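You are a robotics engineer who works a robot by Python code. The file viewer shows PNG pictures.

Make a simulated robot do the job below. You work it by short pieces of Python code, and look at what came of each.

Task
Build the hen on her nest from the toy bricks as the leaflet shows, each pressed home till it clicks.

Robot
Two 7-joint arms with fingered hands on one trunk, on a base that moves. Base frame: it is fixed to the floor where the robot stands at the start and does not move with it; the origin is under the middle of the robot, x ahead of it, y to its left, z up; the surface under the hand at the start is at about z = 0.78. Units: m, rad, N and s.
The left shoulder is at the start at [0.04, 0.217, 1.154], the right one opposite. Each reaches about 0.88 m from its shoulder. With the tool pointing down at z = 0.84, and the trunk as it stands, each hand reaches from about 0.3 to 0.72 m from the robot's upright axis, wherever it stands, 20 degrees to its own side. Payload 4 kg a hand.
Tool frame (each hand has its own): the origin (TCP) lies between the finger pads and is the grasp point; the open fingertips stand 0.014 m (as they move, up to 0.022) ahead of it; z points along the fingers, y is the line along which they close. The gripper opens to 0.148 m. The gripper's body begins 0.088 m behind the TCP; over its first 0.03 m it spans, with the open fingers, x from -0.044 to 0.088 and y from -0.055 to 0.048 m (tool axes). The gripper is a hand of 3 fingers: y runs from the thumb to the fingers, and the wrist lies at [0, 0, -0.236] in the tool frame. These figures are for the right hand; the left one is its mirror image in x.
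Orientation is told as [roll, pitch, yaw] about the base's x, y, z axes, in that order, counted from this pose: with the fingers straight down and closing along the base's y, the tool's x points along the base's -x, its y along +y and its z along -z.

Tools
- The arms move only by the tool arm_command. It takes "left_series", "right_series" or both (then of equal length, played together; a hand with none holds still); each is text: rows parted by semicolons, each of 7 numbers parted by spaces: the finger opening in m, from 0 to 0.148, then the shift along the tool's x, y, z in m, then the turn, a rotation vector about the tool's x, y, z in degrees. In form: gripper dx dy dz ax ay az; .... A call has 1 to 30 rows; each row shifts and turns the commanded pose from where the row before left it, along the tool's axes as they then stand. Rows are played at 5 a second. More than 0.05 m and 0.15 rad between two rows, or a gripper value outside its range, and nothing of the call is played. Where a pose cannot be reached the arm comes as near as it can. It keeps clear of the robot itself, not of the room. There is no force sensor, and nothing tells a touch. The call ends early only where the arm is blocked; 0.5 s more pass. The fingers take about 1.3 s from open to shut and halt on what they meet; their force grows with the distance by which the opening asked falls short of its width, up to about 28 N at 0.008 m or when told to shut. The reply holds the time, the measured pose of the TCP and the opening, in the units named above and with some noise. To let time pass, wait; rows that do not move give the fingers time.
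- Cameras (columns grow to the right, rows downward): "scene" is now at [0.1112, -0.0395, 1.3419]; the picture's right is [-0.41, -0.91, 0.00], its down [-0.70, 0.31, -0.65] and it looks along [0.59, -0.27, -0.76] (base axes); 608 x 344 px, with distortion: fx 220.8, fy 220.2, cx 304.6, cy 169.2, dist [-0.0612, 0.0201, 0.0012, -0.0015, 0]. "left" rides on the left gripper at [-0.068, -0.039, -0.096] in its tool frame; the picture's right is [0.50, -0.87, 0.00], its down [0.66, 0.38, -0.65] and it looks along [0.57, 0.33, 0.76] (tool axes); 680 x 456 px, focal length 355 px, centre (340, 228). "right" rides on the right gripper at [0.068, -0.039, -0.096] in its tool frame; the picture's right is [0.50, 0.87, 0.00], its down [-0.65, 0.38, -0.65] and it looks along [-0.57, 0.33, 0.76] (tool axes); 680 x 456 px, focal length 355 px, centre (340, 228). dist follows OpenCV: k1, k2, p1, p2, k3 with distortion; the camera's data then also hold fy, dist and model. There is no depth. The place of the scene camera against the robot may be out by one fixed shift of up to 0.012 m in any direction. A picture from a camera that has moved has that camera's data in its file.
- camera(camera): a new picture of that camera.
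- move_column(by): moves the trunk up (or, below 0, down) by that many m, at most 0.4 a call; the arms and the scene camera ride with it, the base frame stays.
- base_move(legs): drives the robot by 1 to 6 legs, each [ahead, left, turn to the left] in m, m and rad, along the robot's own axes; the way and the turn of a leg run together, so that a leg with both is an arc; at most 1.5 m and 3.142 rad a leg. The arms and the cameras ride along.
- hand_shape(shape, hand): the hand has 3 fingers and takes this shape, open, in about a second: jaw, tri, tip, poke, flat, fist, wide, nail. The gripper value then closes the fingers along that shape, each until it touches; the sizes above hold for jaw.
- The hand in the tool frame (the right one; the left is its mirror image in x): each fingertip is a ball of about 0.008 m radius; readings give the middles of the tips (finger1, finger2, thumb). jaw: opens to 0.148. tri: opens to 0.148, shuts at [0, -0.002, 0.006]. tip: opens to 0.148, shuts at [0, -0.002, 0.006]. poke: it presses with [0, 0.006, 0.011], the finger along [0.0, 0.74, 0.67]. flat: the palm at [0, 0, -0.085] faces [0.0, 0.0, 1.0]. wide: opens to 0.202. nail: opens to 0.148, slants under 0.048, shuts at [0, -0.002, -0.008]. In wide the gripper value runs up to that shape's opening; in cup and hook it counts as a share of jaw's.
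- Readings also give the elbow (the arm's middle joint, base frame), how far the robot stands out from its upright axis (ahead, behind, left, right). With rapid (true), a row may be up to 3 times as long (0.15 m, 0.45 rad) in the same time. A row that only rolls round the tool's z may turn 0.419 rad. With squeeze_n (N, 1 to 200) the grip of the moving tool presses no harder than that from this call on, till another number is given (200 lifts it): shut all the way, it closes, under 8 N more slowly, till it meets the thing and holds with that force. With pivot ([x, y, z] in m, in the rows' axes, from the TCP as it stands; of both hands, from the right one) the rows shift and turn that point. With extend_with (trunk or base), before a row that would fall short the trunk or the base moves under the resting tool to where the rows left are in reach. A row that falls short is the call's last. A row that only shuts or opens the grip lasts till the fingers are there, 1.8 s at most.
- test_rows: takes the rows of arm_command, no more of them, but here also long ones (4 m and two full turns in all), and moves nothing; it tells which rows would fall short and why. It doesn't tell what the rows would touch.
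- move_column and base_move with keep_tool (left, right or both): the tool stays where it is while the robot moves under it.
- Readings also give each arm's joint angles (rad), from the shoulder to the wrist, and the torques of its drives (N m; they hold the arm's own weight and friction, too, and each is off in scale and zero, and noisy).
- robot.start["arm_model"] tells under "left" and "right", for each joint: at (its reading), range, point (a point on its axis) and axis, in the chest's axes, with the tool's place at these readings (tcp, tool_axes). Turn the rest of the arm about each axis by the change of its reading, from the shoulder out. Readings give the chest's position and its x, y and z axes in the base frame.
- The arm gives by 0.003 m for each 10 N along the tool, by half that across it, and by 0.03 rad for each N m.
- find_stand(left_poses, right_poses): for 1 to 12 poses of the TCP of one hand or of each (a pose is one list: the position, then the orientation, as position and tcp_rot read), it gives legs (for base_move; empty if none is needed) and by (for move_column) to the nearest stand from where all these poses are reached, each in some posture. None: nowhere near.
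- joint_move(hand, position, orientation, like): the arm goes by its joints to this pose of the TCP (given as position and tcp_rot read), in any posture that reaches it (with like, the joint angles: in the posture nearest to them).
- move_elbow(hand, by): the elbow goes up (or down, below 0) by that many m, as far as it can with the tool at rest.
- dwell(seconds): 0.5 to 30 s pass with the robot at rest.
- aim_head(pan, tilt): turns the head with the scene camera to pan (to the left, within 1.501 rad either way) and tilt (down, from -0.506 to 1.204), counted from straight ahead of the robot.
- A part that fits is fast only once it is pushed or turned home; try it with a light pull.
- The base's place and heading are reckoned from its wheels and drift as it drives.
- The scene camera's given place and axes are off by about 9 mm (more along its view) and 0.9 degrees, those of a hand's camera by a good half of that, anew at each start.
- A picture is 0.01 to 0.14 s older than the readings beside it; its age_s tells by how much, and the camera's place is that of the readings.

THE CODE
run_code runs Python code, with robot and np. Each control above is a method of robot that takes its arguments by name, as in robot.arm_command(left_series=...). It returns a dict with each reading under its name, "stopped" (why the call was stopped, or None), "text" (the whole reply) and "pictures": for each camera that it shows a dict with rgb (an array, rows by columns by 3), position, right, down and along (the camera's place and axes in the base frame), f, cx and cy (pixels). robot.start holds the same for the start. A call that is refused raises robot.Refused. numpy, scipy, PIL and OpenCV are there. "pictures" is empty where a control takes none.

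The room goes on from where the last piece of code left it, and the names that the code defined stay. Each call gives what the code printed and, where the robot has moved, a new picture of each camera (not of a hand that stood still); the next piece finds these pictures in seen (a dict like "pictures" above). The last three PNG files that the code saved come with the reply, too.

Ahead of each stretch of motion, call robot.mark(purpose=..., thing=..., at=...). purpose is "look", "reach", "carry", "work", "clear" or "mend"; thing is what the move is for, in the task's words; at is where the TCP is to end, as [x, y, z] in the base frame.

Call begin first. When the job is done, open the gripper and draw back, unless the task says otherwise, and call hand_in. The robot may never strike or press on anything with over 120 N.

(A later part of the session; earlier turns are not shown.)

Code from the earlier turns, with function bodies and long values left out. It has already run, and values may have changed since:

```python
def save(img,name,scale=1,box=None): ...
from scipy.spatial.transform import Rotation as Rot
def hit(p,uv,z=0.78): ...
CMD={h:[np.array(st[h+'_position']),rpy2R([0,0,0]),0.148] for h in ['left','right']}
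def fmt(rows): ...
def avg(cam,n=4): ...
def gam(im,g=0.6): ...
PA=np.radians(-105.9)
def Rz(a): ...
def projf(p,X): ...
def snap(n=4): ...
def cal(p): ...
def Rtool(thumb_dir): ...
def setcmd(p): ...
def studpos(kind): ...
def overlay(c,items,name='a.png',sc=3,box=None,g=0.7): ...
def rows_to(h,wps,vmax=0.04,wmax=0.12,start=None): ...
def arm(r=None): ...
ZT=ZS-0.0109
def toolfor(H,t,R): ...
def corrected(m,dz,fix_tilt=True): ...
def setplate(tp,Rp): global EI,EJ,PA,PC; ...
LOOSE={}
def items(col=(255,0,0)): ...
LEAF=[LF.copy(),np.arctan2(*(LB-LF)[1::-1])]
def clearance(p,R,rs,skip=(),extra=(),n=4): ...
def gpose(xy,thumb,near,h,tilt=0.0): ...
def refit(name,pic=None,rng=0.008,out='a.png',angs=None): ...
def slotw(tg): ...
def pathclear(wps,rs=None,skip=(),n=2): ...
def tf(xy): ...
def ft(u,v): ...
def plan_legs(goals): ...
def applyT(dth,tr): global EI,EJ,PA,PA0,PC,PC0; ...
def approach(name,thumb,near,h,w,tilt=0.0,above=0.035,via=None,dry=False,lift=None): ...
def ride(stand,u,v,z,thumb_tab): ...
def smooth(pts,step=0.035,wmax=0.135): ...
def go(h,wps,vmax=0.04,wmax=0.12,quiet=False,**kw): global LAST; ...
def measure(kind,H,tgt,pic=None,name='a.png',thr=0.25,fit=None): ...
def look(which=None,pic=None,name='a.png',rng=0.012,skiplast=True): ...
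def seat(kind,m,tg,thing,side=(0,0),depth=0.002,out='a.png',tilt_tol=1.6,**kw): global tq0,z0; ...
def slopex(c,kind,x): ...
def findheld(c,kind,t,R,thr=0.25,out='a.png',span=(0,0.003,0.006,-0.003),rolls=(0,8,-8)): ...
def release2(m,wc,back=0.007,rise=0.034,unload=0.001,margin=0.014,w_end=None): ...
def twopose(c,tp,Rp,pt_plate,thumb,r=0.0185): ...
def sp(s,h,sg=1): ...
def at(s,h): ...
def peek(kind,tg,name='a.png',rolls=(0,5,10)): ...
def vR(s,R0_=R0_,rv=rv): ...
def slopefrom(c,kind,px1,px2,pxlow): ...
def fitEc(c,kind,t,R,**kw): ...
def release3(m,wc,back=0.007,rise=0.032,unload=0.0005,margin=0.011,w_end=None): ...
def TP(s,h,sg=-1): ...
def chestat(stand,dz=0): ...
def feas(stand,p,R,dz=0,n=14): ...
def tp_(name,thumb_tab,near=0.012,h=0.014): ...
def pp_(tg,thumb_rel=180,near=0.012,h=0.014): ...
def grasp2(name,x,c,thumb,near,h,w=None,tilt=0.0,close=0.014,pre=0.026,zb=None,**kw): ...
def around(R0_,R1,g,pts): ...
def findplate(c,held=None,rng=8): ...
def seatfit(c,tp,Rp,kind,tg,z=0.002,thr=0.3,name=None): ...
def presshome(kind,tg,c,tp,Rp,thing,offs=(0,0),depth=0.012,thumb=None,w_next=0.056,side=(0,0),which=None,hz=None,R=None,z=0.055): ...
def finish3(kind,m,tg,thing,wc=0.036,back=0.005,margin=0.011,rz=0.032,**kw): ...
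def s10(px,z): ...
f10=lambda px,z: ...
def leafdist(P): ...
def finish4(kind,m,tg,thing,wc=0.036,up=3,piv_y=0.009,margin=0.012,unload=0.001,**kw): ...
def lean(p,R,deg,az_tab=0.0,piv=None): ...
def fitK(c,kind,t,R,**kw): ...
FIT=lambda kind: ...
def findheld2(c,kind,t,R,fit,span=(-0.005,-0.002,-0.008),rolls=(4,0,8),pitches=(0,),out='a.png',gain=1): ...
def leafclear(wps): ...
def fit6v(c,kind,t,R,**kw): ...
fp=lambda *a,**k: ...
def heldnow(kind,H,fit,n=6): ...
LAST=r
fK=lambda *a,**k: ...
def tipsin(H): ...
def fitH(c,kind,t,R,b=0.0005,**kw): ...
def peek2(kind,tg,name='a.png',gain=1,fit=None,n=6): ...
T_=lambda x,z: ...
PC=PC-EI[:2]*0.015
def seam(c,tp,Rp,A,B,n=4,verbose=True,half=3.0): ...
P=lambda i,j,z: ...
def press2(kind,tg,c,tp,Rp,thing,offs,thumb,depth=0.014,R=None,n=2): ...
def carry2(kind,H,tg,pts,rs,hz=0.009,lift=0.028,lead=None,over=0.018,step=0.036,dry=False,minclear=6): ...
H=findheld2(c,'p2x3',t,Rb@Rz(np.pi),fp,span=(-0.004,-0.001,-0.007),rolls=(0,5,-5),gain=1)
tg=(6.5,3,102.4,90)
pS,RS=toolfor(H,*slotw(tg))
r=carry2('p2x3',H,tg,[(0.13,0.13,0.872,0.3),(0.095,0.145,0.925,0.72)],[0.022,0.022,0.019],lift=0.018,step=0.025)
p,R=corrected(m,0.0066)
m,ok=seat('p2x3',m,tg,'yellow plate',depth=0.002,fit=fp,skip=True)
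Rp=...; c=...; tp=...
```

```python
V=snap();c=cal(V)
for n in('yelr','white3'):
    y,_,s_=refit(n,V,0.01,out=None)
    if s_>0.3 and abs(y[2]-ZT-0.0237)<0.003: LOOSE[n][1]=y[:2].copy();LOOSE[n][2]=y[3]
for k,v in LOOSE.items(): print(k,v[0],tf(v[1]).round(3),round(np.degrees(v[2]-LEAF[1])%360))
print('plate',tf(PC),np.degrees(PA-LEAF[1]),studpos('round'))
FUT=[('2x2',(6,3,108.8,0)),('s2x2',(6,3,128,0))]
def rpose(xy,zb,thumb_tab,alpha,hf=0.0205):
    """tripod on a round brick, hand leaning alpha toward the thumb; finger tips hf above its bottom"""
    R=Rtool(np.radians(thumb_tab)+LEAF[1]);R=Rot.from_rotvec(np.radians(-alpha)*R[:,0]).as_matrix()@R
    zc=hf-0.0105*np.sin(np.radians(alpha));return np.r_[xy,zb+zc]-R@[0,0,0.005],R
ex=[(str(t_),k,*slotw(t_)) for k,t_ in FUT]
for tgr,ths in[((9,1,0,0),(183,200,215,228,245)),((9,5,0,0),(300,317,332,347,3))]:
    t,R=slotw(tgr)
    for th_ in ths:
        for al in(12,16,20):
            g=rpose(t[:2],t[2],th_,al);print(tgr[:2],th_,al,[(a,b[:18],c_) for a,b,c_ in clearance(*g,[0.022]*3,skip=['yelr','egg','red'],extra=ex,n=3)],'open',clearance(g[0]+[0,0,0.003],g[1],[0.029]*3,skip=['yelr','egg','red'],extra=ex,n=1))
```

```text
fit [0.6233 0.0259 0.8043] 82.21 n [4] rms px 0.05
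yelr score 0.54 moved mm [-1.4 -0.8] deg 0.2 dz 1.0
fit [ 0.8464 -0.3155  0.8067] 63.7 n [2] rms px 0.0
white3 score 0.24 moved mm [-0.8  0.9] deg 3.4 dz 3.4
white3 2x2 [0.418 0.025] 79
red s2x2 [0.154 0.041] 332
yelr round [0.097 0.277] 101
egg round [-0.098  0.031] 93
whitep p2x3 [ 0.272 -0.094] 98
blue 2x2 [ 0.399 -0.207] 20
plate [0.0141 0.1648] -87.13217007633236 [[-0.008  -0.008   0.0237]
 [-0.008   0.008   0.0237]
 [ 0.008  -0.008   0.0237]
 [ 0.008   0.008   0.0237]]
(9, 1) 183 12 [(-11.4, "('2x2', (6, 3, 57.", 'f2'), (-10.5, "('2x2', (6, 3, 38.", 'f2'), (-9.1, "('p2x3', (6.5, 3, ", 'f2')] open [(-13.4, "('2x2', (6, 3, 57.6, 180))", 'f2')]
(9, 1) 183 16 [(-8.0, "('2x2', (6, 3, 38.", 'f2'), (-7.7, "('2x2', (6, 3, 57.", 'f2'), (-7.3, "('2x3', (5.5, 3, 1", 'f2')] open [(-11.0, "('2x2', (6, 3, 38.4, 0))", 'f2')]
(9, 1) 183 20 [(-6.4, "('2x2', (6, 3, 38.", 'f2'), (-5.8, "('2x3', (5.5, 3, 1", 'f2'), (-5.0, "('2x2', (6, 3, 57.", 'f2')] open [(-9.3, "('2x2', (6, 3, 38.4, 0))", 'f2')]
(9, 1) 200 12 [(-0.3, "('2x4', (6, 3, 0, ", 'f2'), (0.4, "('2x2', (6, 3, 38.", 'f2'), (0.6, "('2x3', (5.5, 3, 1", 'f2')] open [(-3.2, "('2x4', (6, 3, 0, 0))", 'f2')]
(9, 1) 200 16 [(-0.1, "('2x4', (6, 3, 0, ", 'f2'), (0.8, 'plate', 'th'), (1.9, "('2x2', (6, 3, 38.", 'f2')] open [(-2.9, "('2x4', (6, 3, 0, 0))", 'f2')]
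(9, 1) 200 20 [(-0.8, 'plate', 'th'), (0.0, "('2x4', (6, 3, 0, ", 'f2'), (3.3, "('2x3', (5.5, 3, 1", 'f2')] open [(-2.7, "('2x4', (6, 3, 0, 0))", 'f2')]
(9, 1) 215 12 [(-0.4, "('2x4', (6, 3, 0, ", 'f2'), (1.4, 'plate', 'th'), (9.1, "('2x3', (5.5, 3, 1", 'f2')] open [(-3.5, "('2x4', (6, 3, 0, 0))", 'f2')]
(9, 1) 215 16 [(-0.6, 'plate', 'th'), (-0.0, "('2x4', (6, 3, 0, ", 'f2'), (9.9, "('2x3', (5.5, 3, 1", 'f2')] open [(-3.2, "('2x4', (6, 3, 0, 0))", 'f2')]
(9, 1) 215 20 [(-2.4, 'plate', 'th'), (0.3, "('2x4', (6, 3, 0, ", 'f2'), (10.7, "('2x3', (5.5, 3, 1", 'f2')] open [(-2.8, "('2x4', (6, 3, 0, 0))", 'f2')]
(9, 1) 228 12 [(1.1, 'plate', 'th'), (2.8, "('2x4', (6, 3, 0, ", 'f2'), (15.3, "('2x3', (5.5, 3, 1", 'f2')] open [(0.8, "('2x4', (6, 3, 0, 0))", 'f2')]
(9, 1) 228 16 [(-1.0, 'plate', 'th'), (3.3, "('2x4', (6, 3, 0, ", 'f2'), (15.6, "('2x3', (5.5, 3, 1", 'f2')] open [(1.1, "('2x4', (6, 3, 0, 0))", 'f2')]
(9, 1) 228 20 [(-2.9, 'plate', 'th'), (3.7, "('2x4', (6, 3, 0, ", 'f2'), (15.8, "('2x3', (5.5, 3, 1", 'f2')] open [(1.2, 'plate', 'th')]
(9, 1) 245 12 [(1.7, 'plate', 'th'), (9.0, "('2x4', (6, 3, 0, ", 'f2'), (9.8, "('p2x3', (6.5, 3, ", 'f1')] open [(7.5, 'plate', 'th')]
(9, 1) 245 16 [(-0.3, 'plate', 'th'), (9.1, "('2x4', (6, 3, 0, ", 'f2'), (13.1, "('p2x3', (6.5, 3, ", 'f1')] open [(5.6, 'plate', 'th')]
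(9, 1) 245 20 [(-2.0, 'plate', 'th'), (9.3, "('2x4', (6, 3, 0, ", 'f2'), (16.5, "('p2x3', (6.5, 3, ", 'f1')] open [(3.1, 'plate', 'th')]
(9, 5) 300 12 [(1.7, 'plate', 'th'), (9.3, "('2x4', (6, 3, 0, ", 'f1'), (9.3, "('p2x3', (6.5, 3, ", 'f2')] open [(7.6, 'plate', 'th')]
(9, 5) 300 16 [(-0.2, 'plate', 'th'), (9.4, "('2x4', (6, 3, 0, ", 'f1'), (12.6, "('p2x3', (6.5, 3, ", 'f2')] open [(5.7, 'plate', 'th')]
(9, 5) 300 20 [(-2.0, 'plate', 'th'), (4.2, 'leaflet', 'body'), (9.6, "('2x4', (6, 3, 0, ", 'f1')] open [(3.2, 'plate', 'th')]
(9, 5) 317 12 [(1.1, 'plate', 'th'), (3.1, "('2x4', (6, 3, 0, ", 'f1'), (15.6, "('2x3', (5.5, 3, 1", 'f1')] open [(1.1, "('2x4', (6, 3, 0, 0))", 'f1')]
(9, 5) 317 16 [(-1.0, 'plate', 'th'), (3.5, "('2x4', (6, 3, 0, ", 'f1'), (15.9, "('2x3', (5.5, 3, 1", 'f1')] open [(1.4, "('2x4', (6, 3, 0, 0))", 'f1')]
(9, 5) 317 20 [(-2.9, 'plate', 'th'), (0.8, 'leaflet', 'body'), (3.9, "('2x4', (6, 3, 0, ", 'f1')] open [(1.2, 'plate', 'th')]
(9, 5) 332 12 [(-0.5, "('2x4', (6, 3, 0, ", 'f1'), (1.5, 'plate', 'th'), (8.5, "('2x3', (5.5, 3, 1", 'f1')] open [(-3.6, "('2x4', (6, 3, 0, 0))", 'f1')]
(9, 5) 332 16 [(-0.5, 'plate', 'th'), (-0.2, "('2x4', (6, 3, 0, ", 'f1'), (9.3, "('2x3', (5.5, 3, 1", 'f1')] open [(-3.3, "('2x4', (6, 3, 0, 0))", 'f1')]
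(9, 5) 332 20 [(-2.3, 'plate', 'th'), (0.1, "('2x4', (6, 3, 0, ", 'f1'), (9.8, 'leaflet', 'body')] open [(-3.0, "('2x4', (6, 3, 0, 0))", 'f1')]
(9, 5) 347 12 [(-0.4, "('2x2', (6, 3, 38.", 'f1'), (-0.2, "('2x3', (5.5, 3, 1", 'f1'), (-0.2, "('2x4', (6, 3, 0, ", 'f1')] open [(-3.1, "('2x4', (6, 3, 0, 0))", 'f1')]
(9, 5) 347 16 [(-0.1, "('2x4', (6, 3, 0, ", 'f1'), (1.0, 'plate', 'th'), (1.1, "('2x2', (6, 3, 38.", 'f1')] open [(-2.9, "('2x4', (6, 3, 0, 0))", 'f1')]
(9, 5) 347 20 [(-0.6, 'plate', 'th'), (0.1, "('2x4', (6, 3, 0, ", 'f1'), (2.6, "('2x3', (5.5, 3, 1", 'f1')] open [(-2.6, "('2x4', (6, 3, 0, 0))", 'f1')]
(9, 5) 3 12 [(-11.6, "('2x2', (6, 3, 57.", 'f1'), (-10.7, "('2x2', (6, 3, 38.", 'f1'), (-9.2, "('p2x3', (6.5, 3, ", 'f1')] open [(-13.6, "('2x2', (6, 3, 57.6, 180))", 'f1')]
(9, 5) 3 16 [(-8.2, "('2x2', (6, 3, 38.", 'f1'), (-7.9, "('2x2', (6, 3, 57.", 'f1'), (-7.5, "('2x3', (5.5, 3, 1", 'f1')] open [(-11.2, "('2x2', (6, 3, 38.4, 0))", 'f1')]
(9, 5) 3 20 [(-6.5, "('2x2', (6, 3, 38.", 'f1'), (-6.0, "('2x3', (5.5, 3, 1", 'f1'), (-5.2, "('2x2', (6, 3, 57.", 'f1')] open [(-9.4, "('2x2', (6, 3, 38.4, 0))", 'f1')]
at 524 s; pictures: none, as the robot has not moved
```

```python
t91=slotw((9,1,0,0))[0];t95=slotw((9,5,0,0))[0]
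POS={'white3':tp_('white3',169),'head':pp_((6,3,108.8,0),-90),'red':lean(*tp_('red',332),10,90),'comb':pp_((6,3,128,0),0),
 'yelr':rpose(LOOSE['yelr'][1],ZT,246,12),'yelr2':rpose(LOOSE['yelr'][1],ZT,156,12),'91':rpose(t91[:2],t91[2],238,14),'egg':rpose(LOOSE['egg'][1],ZT,218,12),'egg2':rpose(LOOSE['egg'][1],ZT,308,12),'egg3':rpose(LOOSE['egg'][1],ZT,128,12),'95':rpose(t95[:2],t95[2],308,14)}
for k in('red','91','95','egg','egg2','yelr'): print(k,[(a,b[:14],c_) for a,b,c_ in clearance(*POS[k],[0.032]*3,skip=['yelr','egg','red'],extra=ex,n=5)],'leaflet',leafclear([POS[k]]))
for stand in[(0.08,0.73,-145),(0.06,0.72,-140),(0.1,0.70,-155)]:
    print(stand,'shoulder',(np.array(stand[:2])+Rz(np.radians(stand[2]))[:2,:2]@[0.04,0.217]).round(3))
    for k,(p,R) in POS.items():
        b=feas(stand,p,R);print('  ',k,None if b is None else (b[1].round(2).tolist(),tf(b[2][:2]).round(2).tolist(),round(float(b[2][2]),2)))
```

```text
red [(15.3, 'leaflet', 'f2'), (87.2, 'plate', 'f1'), (100.6, 'whitep', 'th'), (105.3, "('p2x3', (6.5,", 'body'), (107.8, "('s2x3', (3.5,", 'f1')] leaflet 16.0
91 [(4.4, 'plate', 'th'), (5.4, "('2x4', (6, 3,", 'f2'), (16.2, "('s2x3', (3.5,", 'f2'), (17.1, "('p2x3', (6.5,", 'f1'), (21.0, "('p2x3', (6.5,", 'f1')] leaflet 31.1
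95 [(4.4, 'plate', 'th'), (5.3, "('2x4', (6, 3,", 'f1'), (16.1, "('s2x3', (3.5,", 'f1'), (17.3, "('p2x3', (6.5,", 'f2'), (21.0, "('2x3', (5.5, ", 'f1')] leaflet 26.4
egg [(58.8, 'leaflet', 'f1'), (66.8, 'plate', 'f1'), (98.0, "('2x4', (6, 3,", 'f2'), (103.6, "('s2x3', (3.5,", 'f2'), (107.2, "('p2x3', (6.5,", 'f2')] leaflet 60.1
egg2 [(44.9, 'leaflet', 'cam'), (49.7, 'plate', 'f1'), (68.4, "('p2x3', (6.5,", 'cam'), (69.5, "('p2x3', (6.5,", 'f1'), (76.3, "('2x4', (6, 3,", 'f1')] leaflet 44.9
yelr [(4.8, "('s2x3', (3.5,", 'th'), (15.4, 'plate', 'th'), (19.0, "('2x4', (4, 3,", 'th'), (21.5, "('2x4', (2, 3,", 'th'), (28.0, "('s2x2', (2, 3", 'body')] leaflet 172.9
(0.08, 0.73, -145) shoulder [0.172 0.529]
   white3 ([1.35, 1.54, -2.57, 0.95, -0.79, 0.81, -2.09], [0.37, 0.22], 1.23)
   head ([1.47, 1.22, -1.83, 1.83, -2.16, 1.59, -0.4], [0.24, 0.17], 1.24)
   red ([1.56, 1.4, -2.41, 1.53, -1.98, 0.76, 2.15], [0.31, 0.19], 1.24)
   comb ([1.43, 1.32, -1.71, 1.78, -2.04, 1.57, 1.0], [0.28, 0.18], 1.24)
   yelr ([1.46, 1.27, -2.35, 2.06, -2.11, 1.02, 1.1], [0.27, 0.18], 1.23)
   yelr2 ([1.56, 1.05, -2.57, 2.21, -2.56, 1.2, 0.05], [0.19, 0.17], 1.24)
   91 ([1.43, 0.9, -2.22, 1.14, -1.49, 1.26, 0.12], [0.14, 0.17], 1.21)
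   egg None
   egg2 ([1.32, 0.69, -2.26, 0.56, -1.0, 1.23, 0.89], [0.07, 0.19], 1.17)
   egg3 ([1.39, 0.7, -2.18, 0.97, -1.79, 1.14, -1.5], [0.07, 0.19], 1.2)
   95 ([1.53, 1.2, -2.36, 1.4, -1.28, 0.87, 1.26], [0.24, 0.17], 1.24)
(0.06, 0.72, -140) shoulder [0.169 0.528]
   white3 ([1.4, 1.48, -2.57, 0.95, -0.87, 0.83, -2.07], [0.37, 0.22], 1.23)
   head ([1.49, 1.15, -1.85, 1.84, -2.16, 1.59, -0.4], [0.24, 0.17], 1.24)
   red ([1.55, 1.32, -2.4, 1.53, -1.98, 0.76, 2.15], [0.31, 0.19], 1.24)
   comb ([1.48, 1.24, -1.77, 1.79, -2.03, 1.56, 1.01], [0.28, 0.18], 1.24)
   yelr ([1.46, 1.2, -2.34, 2.06, -2.12, 1.03, 1.09], [0.27, 0.18], 1.23)
   yelr2 ([1.55, 0.97, -2.57, 2.22, -2.57, 1.21, 0.05], [0.19, 0.17], 1.23)
   91 ([1.44, 0.83, -2.21, 1.15, -1.52, 1.27, 0.13], [0.14, 0.17], 1.21)
   egg None
   egg2 ([1.32, 0.63, -2.21, 0.59, -1.08, 1.23, 0.91], [0.07, 0.19], 1.17)
   egg3 ([1.39, 0.63, -2.16, 0.98, -1.83, 1.16, -1.49], [0.07, 0.19], 1.19)
   95 ([1.51, 1.13, -2.32, 1.4, -1.32, 0.89, 1.27], [0.25, 0.17], 1.23)
(0.1, 0.7, -155) shoulder [0.155 0.486]
   white3 ([1.49, 1.89, -2.56, 1.18, -1.14, 0.76, -1.87], [0.4, 0.21], 1.25)
   head ([1.37, 1.44, -1.75, 2.01, -2.21, 1.59, -0.26], [0.24, 0.13], 1.24)
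   red ([1.5, 1.66, -2.35, 1.71, -2.2, 0.8, 2.32], [0.33, 0.16], 1.24)
   comb ([0.75, 1.55, -1.07, 1.98, -2.07, 1.53, 1.16], [0.28, 0.14], 1.25)
   yelr ([1.48, 1.41, -2.47, 2.2, -2.27, 0.95, 1.35], [0.24, 0.13], 1.23)
   yelr2 ([1.47, 1.17, -2.56, 2.34, -2.72, 1.28, 0.24], [0.16, 0.12], 1.22)
   91 ([1.48, 1.15, -2.27, 1.4, -1.56, 1.15, 0.34], [0.14, 0.12], 1.23)
   egg ([1.36, 0.83, -2.21, 0.81, -1.42, 1.33, -0.31], [0.04, 0.15], 1.19)
   egg2 ([1.45, 0.99, -2.37, 1.02, -1.01, 0.94, 1.18], [0.09, 0.13], 1.22)
   egg3 ([1.42, 0.95, -2.19, 1.26, -1.93, 1.13, -1.24], [0.07, 0.14], 1.21)
   95 ([1.58, 1.46, -2.41, 1.61, -1.46, 0.8, 1.48], [0.26, 0.14], 1.24)
at 524 s; pictures: none, as the robot has not moved
```

```python
B_=(0.10,0.71,-155)
legs,cur=plan_legs([(0.63,0.68,176),B_]);print(legs)
pr,Rr_=ride(B_,0.25,0.135,0.90,169);print(tf(pr[:2]),np.degrees(Rot.from_matrix(CMD['left'][1].T@Rr_).as_rotvec()))
via=around(CMD['left'][1],Rr_,0.056,[(0.23,0.12,0.935,0.55)])
wps=smooth(via+[(pr,Rr_,0.056)],step=0.04);print(len(wps),pathclear(wps),leafclear(wps))
print(robot.test_rows(left_series=fmt(rows_to('left',wps)[0]))['text'].split('\n')[0])
cur=np.array(LAST['robot x, y, heading']);loc=Rz(cur[2])[:2,:2].T@(pr[:2]-cur[:2]);locR=Rz(cur[2])[:2,:2].T@(np.array(LAST['right_position'][:2])-cur[:2]);h0=cur[2]
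for w in legs:
    for s in np.linspace(0.2,1,5):
        t=w[2]*s;V=np.array([[np.sin(t),-(1-np.cos(t))],[1-np.cos(t),np.sin(t)]])/w[2]
        q=cur[:2]+Rz(cur[2])[:2,:2]@V@np.array(w[:2]);hp=q+Rz(cur[2]+t)[:2,:2]@loc;print('L',tf(hp).round(2),clearance(np.r_[hp,pr[2]],Rz(cur[2]+t-h0)@Rr_,[0.036]*3,n=1)[0][:2],end='; ')
    cur=np.r_[q,cur[2]+w[2]];print()
```

```text
[0.77 0.3 ] 0.316; [0.77 0.34] 0.312; [0.76 0.39] 0.312; [0.75 0.43] 0.315; [0.74 0.48] 0.321; [0.72 0.52] 0.331; [0.7  0.56] 0.344; [0.68 0.6 ] 0.359; [0.66 0.64] 0.377; [0.63 0.68] 0.396; 
[0.58 0.7 ] 0.391; [0.53 0.71] 0.39; [0.47 0.72] 0.395; [0.42 0.72] 0.401; [0.37 0.73] 0.406; [0.31 0.73] 0.407; [0.26 0.73] 0.406; [0.21 0.73] 0.403; [0.15 0.72] 0.396; [0.1  0.71] 0.387; 
[[0.3107669398127723, -0.3425816071756397, 0.685560605193523], [0.5212037325774757, -0.12743844268036297, 0.506145483078356]]
[ 0.2958 -0.1021] [-0.      0.     -8.1204]
13 [(10.8, 'leaflet', 'cam', 10), (21.7, 'leaflet', 'cam', 11)] 10.8
every row is in reach
L [ 0.34 -0.07] (76.6, 'leaflet'); L [ 0.39 -0.04] (89.9, 'white3'); L [0.43 0.01] (82.0, 'white3'); L [0.46 0.05] (83.5, 'white3'); L [0.48 0.1 ] (98.3, 'white3'); 
L [0.44 0.12] (94.3, 'white3'); L [0.39 0.13] (99.6, 'white3'); L [0.34 0.14] (116.2, 'white3'); L [0.3  0.14] (87.6, 'leaflet'); L [0.25 0.14] (58.5, 'leaflet');
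at 524 s; pictures: scene
```

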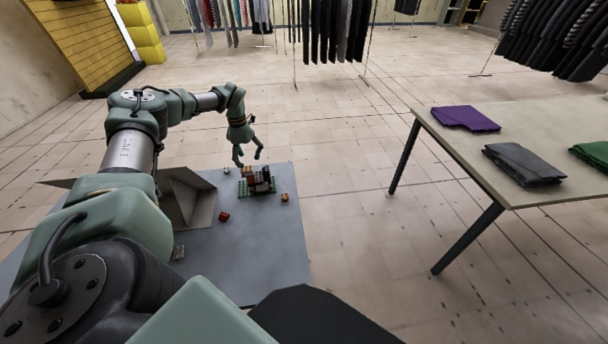

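```python
pr,Rr_=ride(B_,0.275,0.175,0.895,169);print(tf(pr[:2]))
via=around(CMD['left'][1],Rr_,0.056,[(0.26,0.11,0.925,0.6)])
wps=smooth(via+[(pr,Rr_,0.056)],step=0.04);print(len(wps),pathclear(wps),leafclear(wps))
tx=robot.test_rows(left_series=fmt(rows_to('left',wps)[0]))['text'].split('\n')[0];print(tx)
if tx.startswith('every') and leafclear(wps)>30:
    robot.mark(purpose='reach',thing='second white 2x2 brick',at=np.r_[LOOSE['white3'][1],0.80].tolist())
    go('left',wps);arm()
    r=robot.base_move(legs=legs);LAST=r;print(r['stopped'],r['text'].split('\n')[0],r['robot x, y, heading'])
    V=snap();setcmd(V);c=cal(V);arm()
    overlay(c,[i for i in items() if (i[1]-c['position'])@c['along']>0.05],'a.png',sc=2,box=(0,0,680,456))
    S=avg('scene');save(gam(S['rgb']),'b.png',3,box=(100,100,400,344))
```

```text
[ 0.3422 -0.1105]
14 [(33.2, "('p2x3', (6.5, 3, 102.4, 90))", 'f1', 0), (39.6, "('2x2', (6, 3, 83.2, -90))", 'f1', 0)] 46.3
every row is in reach
t 527.1 stop None pos [ 0.7331 -0.4217  0.8936] err mm [ 1.3 -1.6 -1.4] rot err deg [ 0.03  0.23 -0.08] w 0.0551
  q [1.513, 2.253, -2.08, 2.157, -2.229, 1.286, -1.026] elbow [0.8838, -0.6145, 1.2631] tips [[-0.03, 0.0171, 0.0059], [0.0308, 0.017, 0.006], [0.0003, -0.0364, 0.0054]]
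None time: 533.3 [0.7594, 0.4135, -2.989]
  q [1.51, 2.25, -2.08, 2.161, -2.236, 1.288, -1.018] elbow [1.008, -0.0713, 1.264] tips [[-0.03, 0.0171, 0.0059], [0.0308, 0.017, 0.006], [0.0003, -0.0364, 0.0054]]
at 533 s; pictures: scene, right, left, a.png, b.png
```

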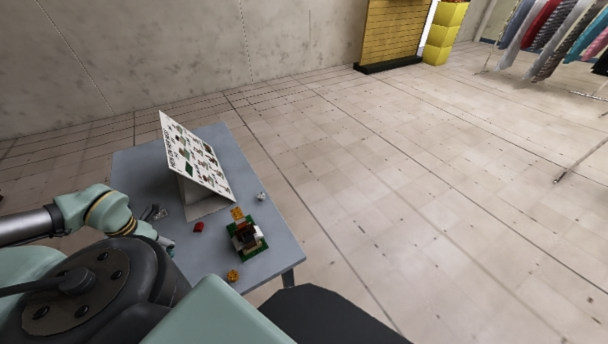

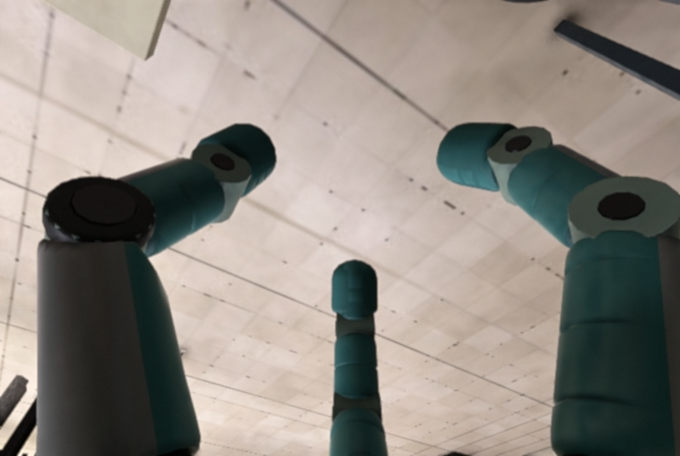

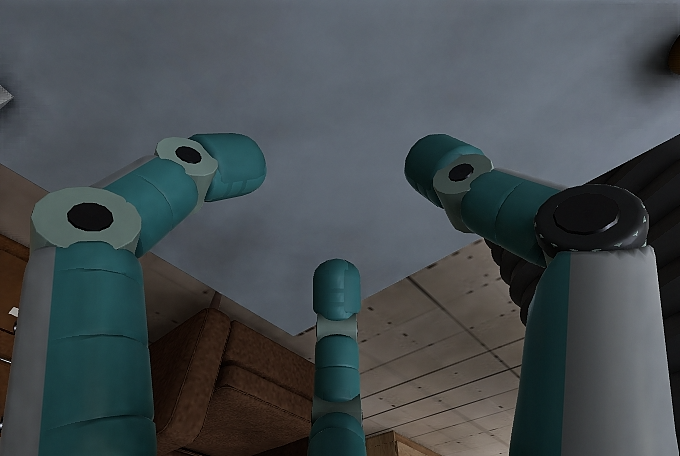

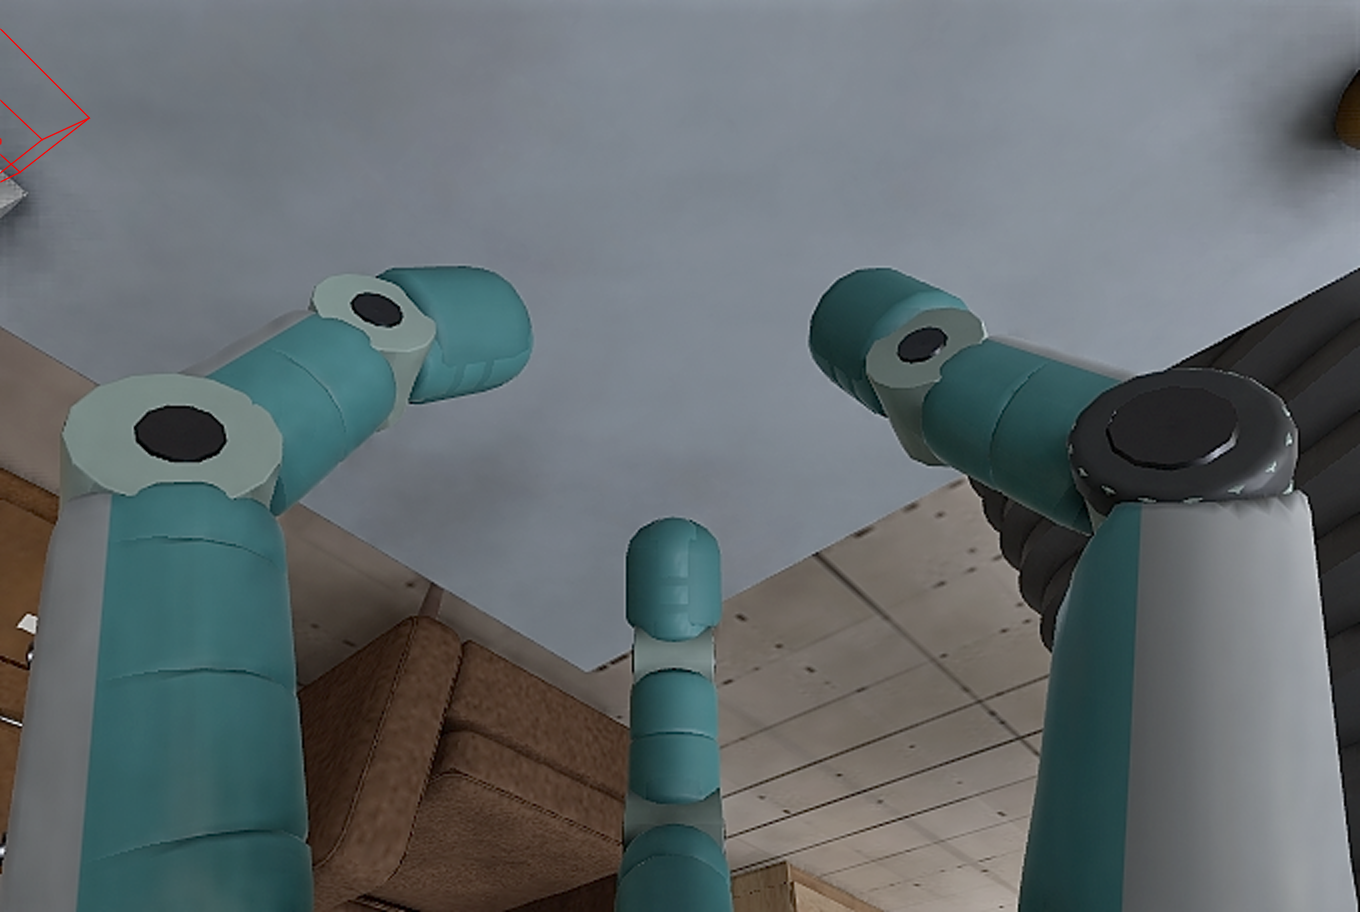

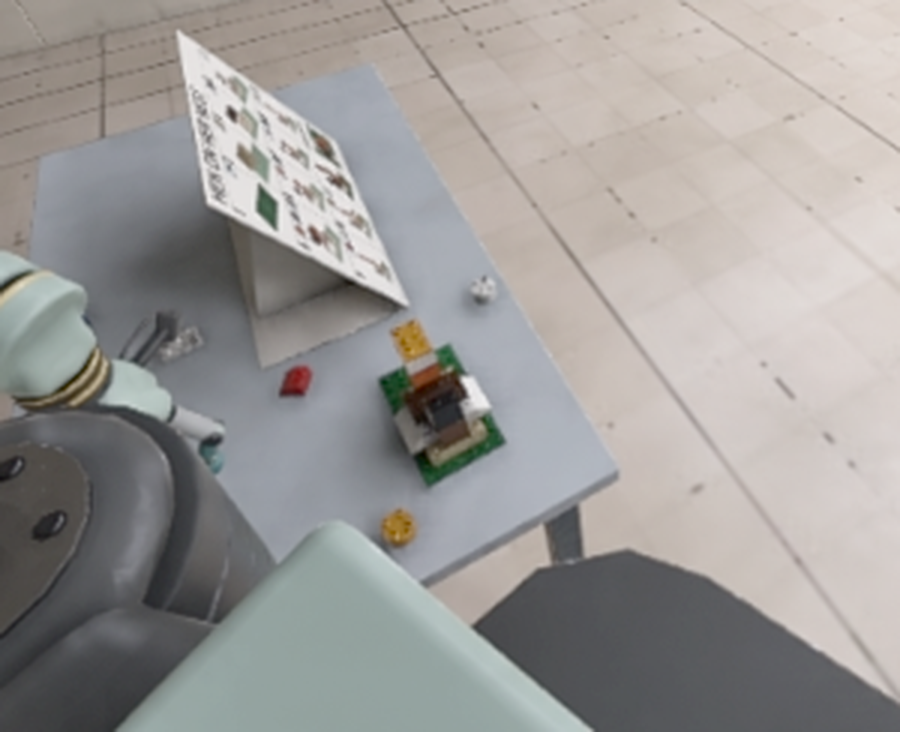

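```python
X=hit(c,[(294.5,335.5),(0,163.5),(679,134.5)],ZT)[:,:2]
a1=np.arctan2(*(X[0]-X[1])[[1,0]])-np.pi/2;a2=np.arctan2(*(X[0]-X[2])[[1,0]]);print(np.degrees([a1,a2,LEAF[1]]),tf(X[0]))
dth=(a1+a2)/2-LEAF[1];old=ft(0.461,0.332);applyT(dth,X[0]-Rz(dth)[:2,:2]@old)
print('robot',tf(LAST['robot x, y, heading']),np.degrees(LAST['robot x, y, heading'][2]-LEAF[1]))
for n,px,z in[('egg',(483,287),0.02),('yelr',(398,524),0.02),('whitep',(180,345),0.008),('red',(296,380),0.012)]:
    Y=hit(S,(100+px[0]/3-0.33,100+px[1]/3-0.33),ZT+z)[0];print(n,((tf(Y[:2])-tf(LOOSE[n][1]))*1000).round(0))
for px,ij in[((429,485),(0,6)),((505,441),(0,0)),((380,376),(10,6))]:
    Y=hit(S,(100+px[0]/3-0.33,100+px[1]/3-0.33),ZT+0.004)[0];print(ij,((tf(Y[:2])-tf(slotw((*ij,0,0))[0][:2]))*1000).round(0))
t=np.r_[LOOSE['white3'][1],ZT];R=Rz(LOOSE['white3'][2]);print(projf(c,np.array([[a,b,0] for a in(-.016,.016) for b in(-.016,.016)])@R.T+t).round(1),'seen corner (13,97)')
y=projf(c,np.r_[LOOSE['yelr'][1],ZT+0.01]);print(y)
```

```text
[-16.1181 -16.4276 -18.6337] [0.4868 0.3298]
robot [0.0913 0.706 ] -154.98423742917086
egg [-14.   7.]
yelr [-20.   3.]
whitep [-21.  18.]
red [-21.  12.]
(0, 6) [-20.   2.]
(0, 0) [-14.   1.]
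(10, 6) [-22.   4.]
[[-80.4  74.6]
 [-52.   43.9]
 [-20.2 121. ]
 [  8.8  95.2]] seen corner (13,97)
[705.1381  51.8186]
at 533 s; pictures: none, as the robot has not moved
```

```python
th=LOOSE['white3'][2]+np.pi/2;print(np.degrees(th-LEAF[1]))
g=gpose(LOOSE['white3'][1],th,0.013,0.015)
robot.mark(purpose='reach',thing='second white 2x2 brick',at=g[0].tolist())
r=approach('white3',th,0.013,0.015,0.056,lift=0.87,above=0.033)
if r:
    pic=snap();x,c,scv=refit('white3',pic,0.012,out=None)
    overlay(c,[('2x2',np.r_[x[:2],x[2]-0.0237],Rz(x[3]),(0,255,0))],'a.png',sc=2,box=(0,0,680,456))
```

```text
168.97230641359027
6 rows [(21.9, 'white3', 'f2', 5), (33.7, 'white3', 'f1', 4)] at grip [(115.8, 'whitep', 'cam'), (153.0, 'blue', 'f1'), (157.2, 'leaflet', 'cam')]
every row is in reach
t 535.2 stop None pos [ 0.8723 -0.3274  0.8307] err mm [ 1.3 -1.1 -2.9] rot err deg [0.18 0.1  0.25] w 0.0551
  q [1.778, 2.098, -2.33, 1.178, -1.754, 1.173, -1.866] elbow [0.9616, -0.1072, 1.2144] tips [[-0.03, 0.0171, 0.0059], [0.0308, 0.017, 0.006], [0.0003, -0.0364, 0.0054]]
fit [ 0.8802 -0.3309  0.804 ] 62.83 n [4] rms px 0.06
white3 score 0.55 moved mm [-2.4  1.3] deg 0.1 dz 0.7
at 535 s; pictures: scene, left, a.png
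```

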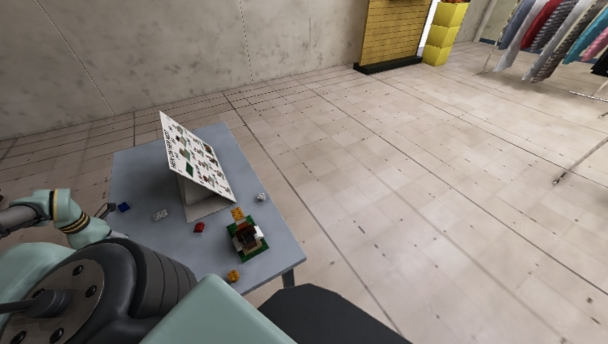

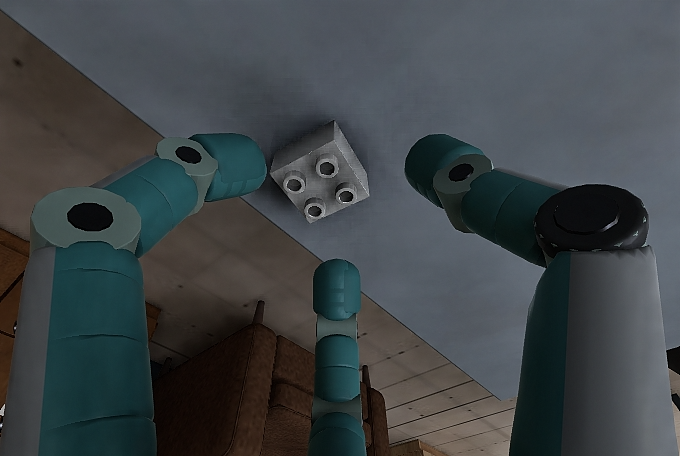

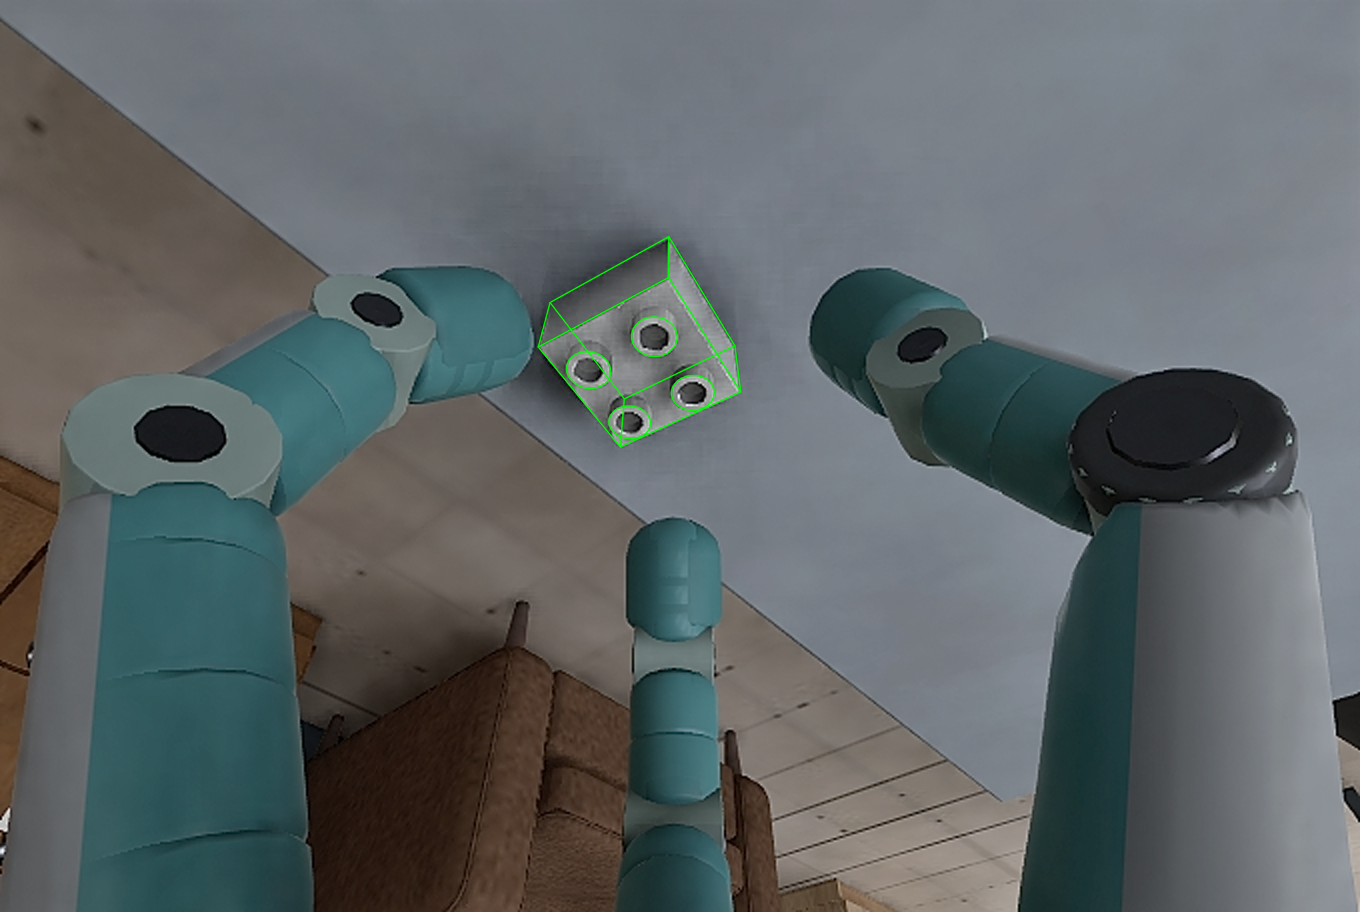

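```python
applyT(0,x[:2]-LOOSE['white3'][1])
pic,c,t,R=grasp2('white3',x,c,x[3]+np.pi/2,0.013,0.015,close=0.014,pre=0.03,squeeze_n=12)
H=findheld(c,'2x2',t,R,span=(-0.003,0,-0.006,0.003),out=None);tipsin(H)
tilt=np.degrees(np.arcsin(H[1][:2,2]));tg=(6,3,108.8,-90)
if abs(tilt[0])<2.5 and abs(tilt[1])<8 and 0.004<H[0][1]<0.013:
    LOOSE.pop('white3');pS,RS=toolfor(H,*slotw(tg));robot.mark(purpose='carry',thing='second white 2x2 brick',at=pS.tolist())
    r=carry2('2x2',H,tg,[(0.31,0.125,0.885,0.35),(0.16,0.16,0.935,0.75)],[0.023,0.023,0.013],hz=0.011,over=0.016)
    if r:
        V=snap();c=cal(V);tp,Rp=findplate(c,('2x2',c['pt']+c['Rt']@H[0],c['Rt']@H[1]))
        a_=np.arctan2(Rp[1,0],Rp[0,0]);dth=(a_-PA+np.pi)%(2*np.pi)-np.pi;print(np.degrees(dth));applyT(dth*0.5,tp[:2]-Rz(dth*0.5)[:2,:2]@PC);setplate(tp,Rp)
        m=measure('2x2',H,tg,pic=V)
```

```text
t 537.7 stop None pos [ 0.8703 -0.3242  0.8008] err mm [ 2.  -1.8 -2.5] rot err deg [0.3  0.37 0.26] w 0.0252
  q [1.883, 2.094, -2.452, 1.14, -1.747, 1.112, -1.854] elbow [0.9512, -0.1061, 1.1956] tips [[-0.0208, 0.0091, 0.0049], [0.0206, 0.008, 0.0051], [-0.0001, -0.0126, 0.0031]]
held: n 4 max px 0.05 edges (0, 1) in hand [ 0.4  8.2 21.4] tilt [-0.3  3. ]
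tips in brick frame [[0.2, 21.1, 16.6], [0.7, -20.3, 16.1], [21.7, 0.1, 17.2]]
16 [(21.1, "('p2x3', (6.5, 3, 102.4, 90))", 'f1', 14), (27.8, "('2x2', (6, 3, 83.2, -90))", 'th', 14)] (np.float64(22.2), '(6.5, 3, 102.4, 90)', 12) leaflet 62.2 end [(2.5, "('p2x3', (6.5, 3, 102.4, 90))", 'f1'), (10.3, "('2x2', (6, 3, 83.2, -90))", 'f2'), (28.0, "('p2x3', (6.5, 3, 76.8, 90))", 'f1')]
every row is in reach
t 541.4 stop None pos [ 0.5196 -0.0977  0.9266] err mm [ 1.  -1.1 -0.1] rot err deg [-0.15  0.27 -0.18] w 0.0247
  q [1.485, 1.518, -1.84, 2.07, -2.213, 1.564, -0.284] elbow [0.7642, -0.1715, 1.2529] tips [[-0.0208, 0.0104, 0.0062], [0.0197, 0.0089, 0.0067], [0.0001, -0.0117, 0.0032]]
n 23 plate frame mm [-1.68  0.14 -0.97] rpy [0.07 0.11 0.1 ]
0.09992796536957528
OFF mm [ 2.68  2.49 11.16] deg [-0.88 -0.2  -0.17] | n (4, 0.05) in hand [ 0.2  8.4 21.6] | base [ 0. -0.] -1.0 [ 0.09 -0.09  0.  ]
at 541 s; pictures: scene, left, a.png
```

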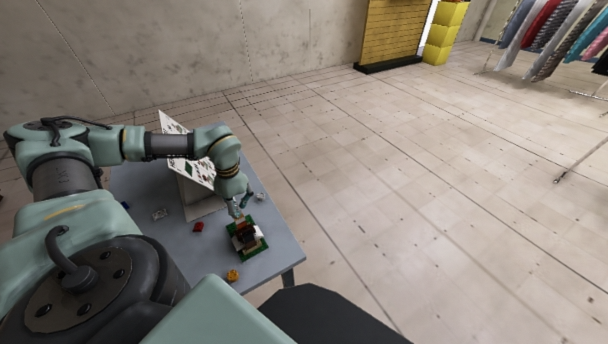

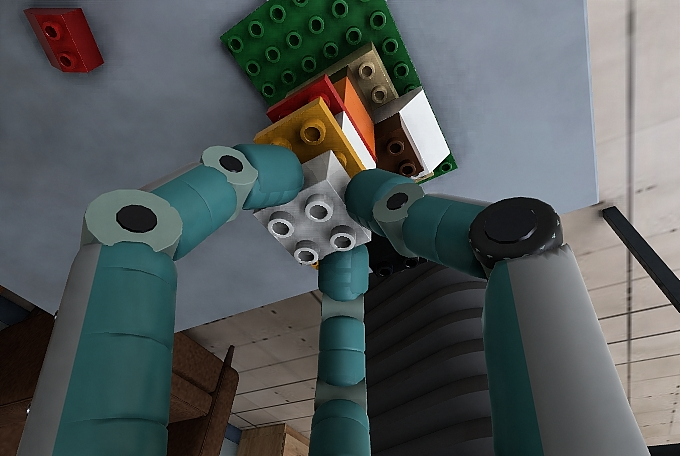

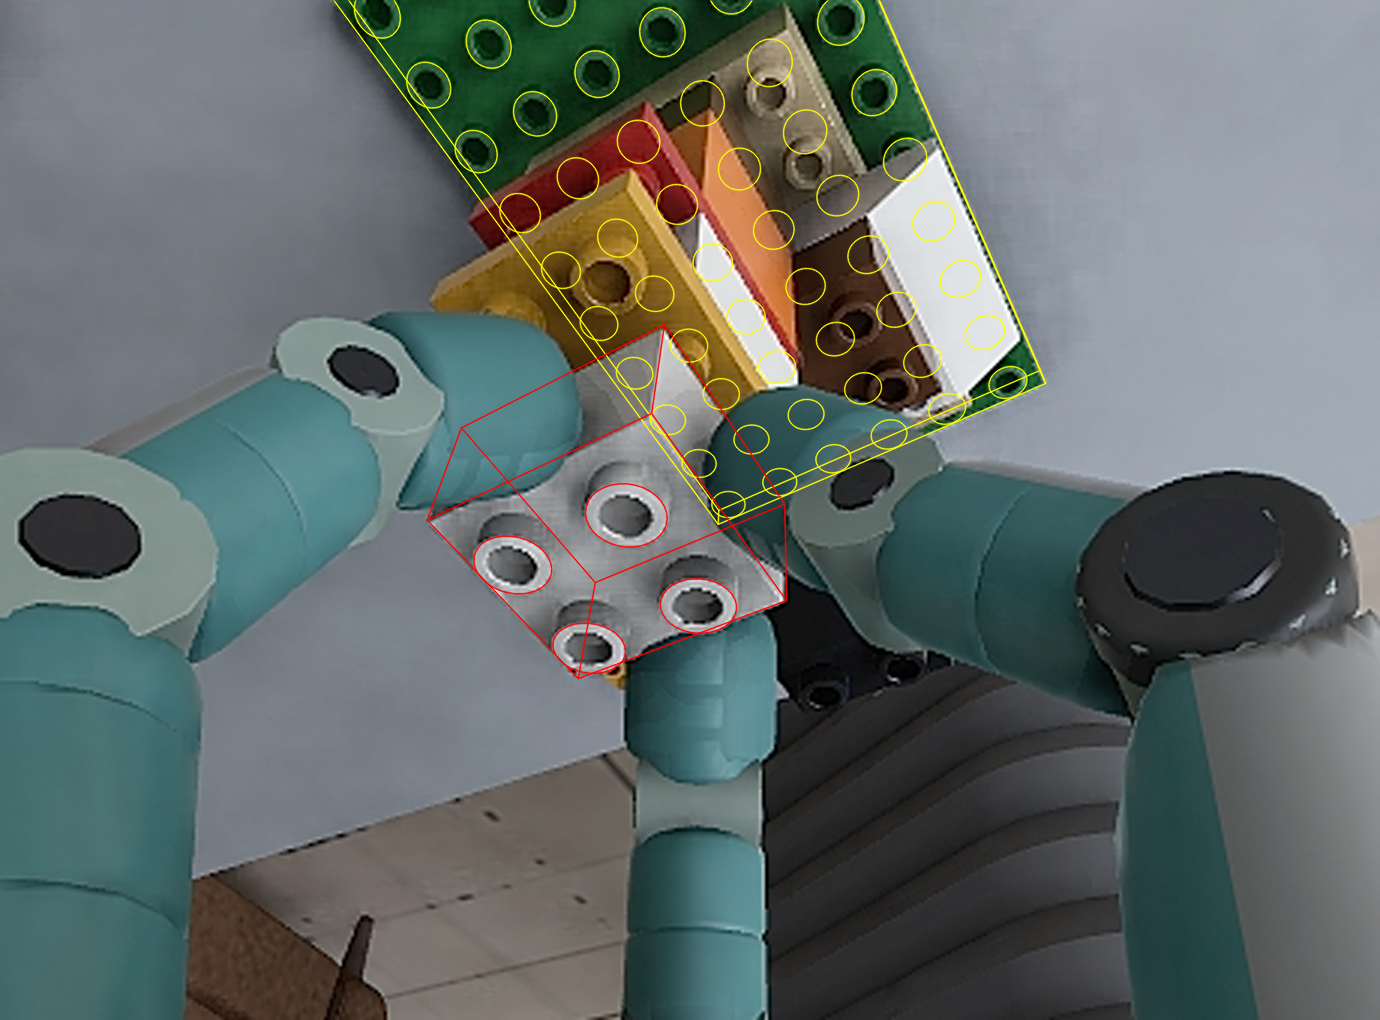

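```python
import inspect
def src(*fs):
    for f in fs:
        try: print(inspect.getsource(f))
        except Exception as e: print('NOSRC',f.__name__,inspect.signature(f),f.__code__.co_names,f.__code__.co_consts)
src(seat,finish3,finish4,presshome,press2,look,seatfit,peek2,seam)
```

```text
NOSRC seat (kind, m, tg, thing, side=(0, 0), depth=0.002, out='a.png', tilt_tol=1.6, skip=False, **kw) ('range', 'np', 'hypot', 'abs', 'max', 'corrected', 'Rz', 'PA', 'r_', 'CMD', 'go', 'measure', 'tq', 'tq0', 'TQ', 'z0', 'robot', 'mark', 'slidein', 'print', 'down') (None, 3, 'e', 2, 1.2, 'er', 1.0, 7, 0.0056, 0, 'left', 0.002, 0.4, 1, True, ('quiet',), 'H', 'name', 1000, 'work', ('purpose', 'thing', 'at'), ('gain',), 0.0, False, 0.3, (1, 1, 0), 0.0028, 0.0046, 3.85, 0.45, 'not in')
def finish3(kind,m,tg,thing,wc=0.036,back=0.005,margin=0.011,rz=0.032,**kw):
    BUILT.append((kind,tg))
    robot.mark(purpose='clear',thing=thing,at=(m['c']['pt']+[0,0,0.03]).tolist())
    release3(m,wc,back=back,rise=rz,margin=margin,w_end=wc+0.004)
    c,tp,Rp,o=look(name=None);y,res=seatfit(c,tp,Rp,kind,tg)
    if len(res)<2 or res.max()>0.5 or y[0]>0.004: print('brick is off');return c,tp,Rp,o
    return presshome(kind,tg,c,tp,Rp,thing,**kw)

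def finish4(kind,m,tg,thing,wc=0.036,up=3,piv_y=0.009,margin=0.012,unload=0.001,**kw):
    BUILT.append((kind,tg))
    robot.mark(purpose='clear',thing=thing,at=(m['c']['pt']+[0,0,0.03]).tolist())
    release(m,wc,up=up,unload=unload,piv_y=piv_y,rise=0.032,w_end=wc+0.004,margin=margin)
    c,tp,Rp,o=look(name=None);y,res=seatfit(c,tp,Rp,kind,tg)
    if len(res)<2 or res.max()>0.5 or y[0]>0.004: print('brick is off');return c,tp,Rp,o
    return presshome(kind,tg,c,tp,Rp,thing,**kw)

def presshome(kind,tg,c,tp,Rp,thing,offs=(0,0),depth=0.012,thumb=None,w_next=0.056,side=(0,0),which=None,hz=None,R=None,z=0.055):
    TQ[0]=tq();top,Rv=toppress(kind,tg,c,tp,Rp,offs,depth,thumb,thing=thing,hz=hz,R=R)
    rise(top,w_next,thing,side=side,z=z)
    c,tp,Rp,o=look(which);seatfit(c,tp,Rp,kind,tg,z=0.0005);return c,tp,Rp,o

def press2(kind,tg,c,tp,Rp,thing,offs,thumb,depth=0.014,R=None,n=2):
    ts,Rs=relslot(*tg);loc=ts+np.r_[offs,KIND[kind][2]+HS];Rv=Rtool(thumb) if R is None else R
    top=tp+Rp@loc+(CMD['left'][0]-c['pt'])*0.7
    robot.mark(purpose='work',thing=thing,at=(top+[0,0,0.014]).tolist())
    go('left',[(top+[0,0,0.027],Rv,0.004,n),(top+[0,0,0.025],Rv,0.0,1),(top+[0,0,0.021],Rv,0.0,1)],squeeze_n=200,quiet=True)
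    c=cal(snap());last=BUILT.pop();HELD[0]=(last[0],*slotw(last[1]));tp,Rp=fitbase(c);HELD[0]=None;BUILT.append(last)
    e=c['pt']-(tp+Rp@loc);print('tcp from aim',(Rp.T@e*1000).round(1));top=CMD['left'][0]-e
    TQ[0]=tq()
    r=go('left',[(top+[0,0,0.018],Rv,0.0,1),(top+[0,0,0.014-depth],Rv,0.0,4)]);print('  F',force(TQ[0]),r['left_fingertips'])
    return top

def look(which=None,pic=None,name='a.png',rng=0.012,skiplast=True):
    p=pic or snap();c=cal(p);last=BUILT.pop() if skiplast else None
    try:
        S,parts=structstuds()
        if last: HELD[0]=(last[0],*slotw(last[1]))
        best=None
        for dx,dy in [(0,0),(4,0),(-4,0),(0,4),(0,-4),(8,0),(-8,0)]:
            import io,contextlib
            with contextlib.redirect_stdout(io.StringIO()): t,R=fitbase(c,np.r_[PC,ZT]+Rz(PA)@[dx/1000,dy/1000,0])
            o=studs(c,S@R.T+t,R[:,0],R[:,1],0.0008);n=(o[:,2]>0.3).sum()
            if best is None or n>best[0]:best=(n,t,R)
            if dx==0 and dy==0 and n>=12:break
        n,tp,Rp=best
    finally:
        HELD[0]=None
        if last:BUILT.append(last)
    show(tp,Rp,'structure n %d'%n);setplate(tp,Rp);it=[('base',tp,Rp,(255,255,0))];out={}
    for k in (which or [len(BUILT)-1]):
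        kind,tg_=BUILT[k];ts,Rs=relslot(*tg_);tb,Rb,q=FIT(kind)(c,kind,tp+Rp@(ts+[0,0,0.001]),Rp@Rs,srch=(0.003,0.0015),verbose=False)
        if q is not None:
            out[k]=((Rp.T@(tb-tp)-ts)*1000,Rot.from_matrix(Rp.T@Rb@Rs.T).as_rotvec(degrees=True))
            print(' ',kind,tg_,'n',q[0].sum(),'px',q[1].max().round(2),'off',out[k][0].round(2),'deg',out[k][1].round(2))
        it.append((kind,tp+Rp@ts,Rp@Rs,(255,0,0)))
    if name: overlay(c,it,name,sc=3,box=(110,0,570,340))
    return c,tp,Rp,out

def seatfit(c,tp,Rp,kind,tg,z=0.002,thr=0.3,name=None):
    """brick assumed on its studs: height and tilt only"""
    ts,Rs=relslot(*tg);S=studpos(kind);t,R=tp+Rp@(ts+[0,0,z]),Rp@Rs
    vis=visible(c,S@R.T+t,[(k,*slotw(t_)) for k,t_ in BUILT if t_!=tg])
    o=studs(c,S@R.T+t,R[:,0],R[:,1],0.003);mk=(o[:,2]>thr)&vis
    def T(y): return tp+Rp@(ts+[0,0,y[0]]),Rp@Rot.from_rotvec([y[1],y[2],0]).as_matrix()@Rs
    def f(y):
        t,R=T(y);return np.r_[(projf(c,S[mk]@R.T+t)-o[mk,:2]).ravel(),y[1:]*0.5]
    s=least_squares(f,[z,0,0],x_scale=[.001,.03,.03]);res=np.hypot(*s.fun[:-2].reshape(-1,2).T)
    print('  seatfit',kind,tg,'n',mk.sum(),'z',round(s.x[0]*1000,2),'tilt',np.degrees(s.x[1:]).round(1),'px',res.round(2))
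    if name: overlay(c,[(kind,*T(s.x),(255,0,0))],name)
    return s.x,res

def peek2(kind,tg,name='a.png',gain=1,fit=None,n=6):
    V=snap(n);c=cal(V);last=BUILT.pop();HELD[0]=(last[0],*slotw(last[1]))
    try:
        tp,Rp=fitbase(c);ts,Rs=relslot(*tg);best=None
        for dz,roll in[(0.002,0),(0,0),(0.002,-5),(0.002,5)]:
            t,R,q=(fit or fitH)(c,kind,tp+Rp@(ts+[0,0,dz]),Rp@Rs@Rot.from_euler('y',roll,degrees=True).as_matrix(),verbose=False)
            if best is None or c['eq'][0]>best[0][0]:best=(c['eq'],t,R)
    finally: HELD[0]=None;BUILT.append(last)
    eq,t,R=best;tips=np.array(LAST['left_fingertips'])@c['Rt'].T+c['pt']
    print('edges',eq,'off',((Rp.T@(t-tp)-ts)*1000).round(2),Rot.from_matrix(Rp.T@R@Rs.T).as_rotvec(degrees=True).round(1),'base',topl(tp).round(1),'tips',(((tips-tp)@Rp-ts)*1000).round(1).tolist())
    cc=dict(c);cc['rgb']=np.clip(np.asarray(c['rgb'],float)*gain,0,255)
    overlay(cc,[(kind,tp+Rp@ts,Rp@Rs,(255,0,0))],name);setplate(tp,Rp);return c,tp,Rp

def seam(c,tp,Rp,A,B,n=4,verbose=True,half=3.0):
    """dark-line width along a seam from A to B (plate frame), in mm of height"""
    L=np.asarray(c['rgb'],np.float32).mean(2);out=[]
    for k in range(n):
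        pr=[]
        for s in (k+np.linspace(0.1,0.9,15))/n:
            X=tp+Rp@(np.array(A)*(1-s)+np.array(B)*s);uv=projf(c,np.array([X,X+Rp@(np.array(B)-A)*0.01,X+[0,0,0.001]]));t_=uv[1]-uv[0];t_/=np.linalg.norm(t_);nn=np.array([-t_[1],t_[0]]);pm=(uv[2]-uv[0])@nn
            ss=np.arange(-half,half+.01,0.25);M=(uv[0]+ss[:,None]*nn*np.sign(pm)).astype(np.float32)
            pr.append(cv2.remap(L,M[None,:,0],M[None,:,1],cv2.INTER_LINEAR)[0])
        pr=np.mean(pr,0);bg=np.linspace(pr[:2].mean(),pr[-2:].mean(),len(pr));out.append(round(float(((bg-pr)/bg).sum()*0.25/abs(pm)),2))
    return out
at 541 s; pictures: none, as the robot has not moved
```

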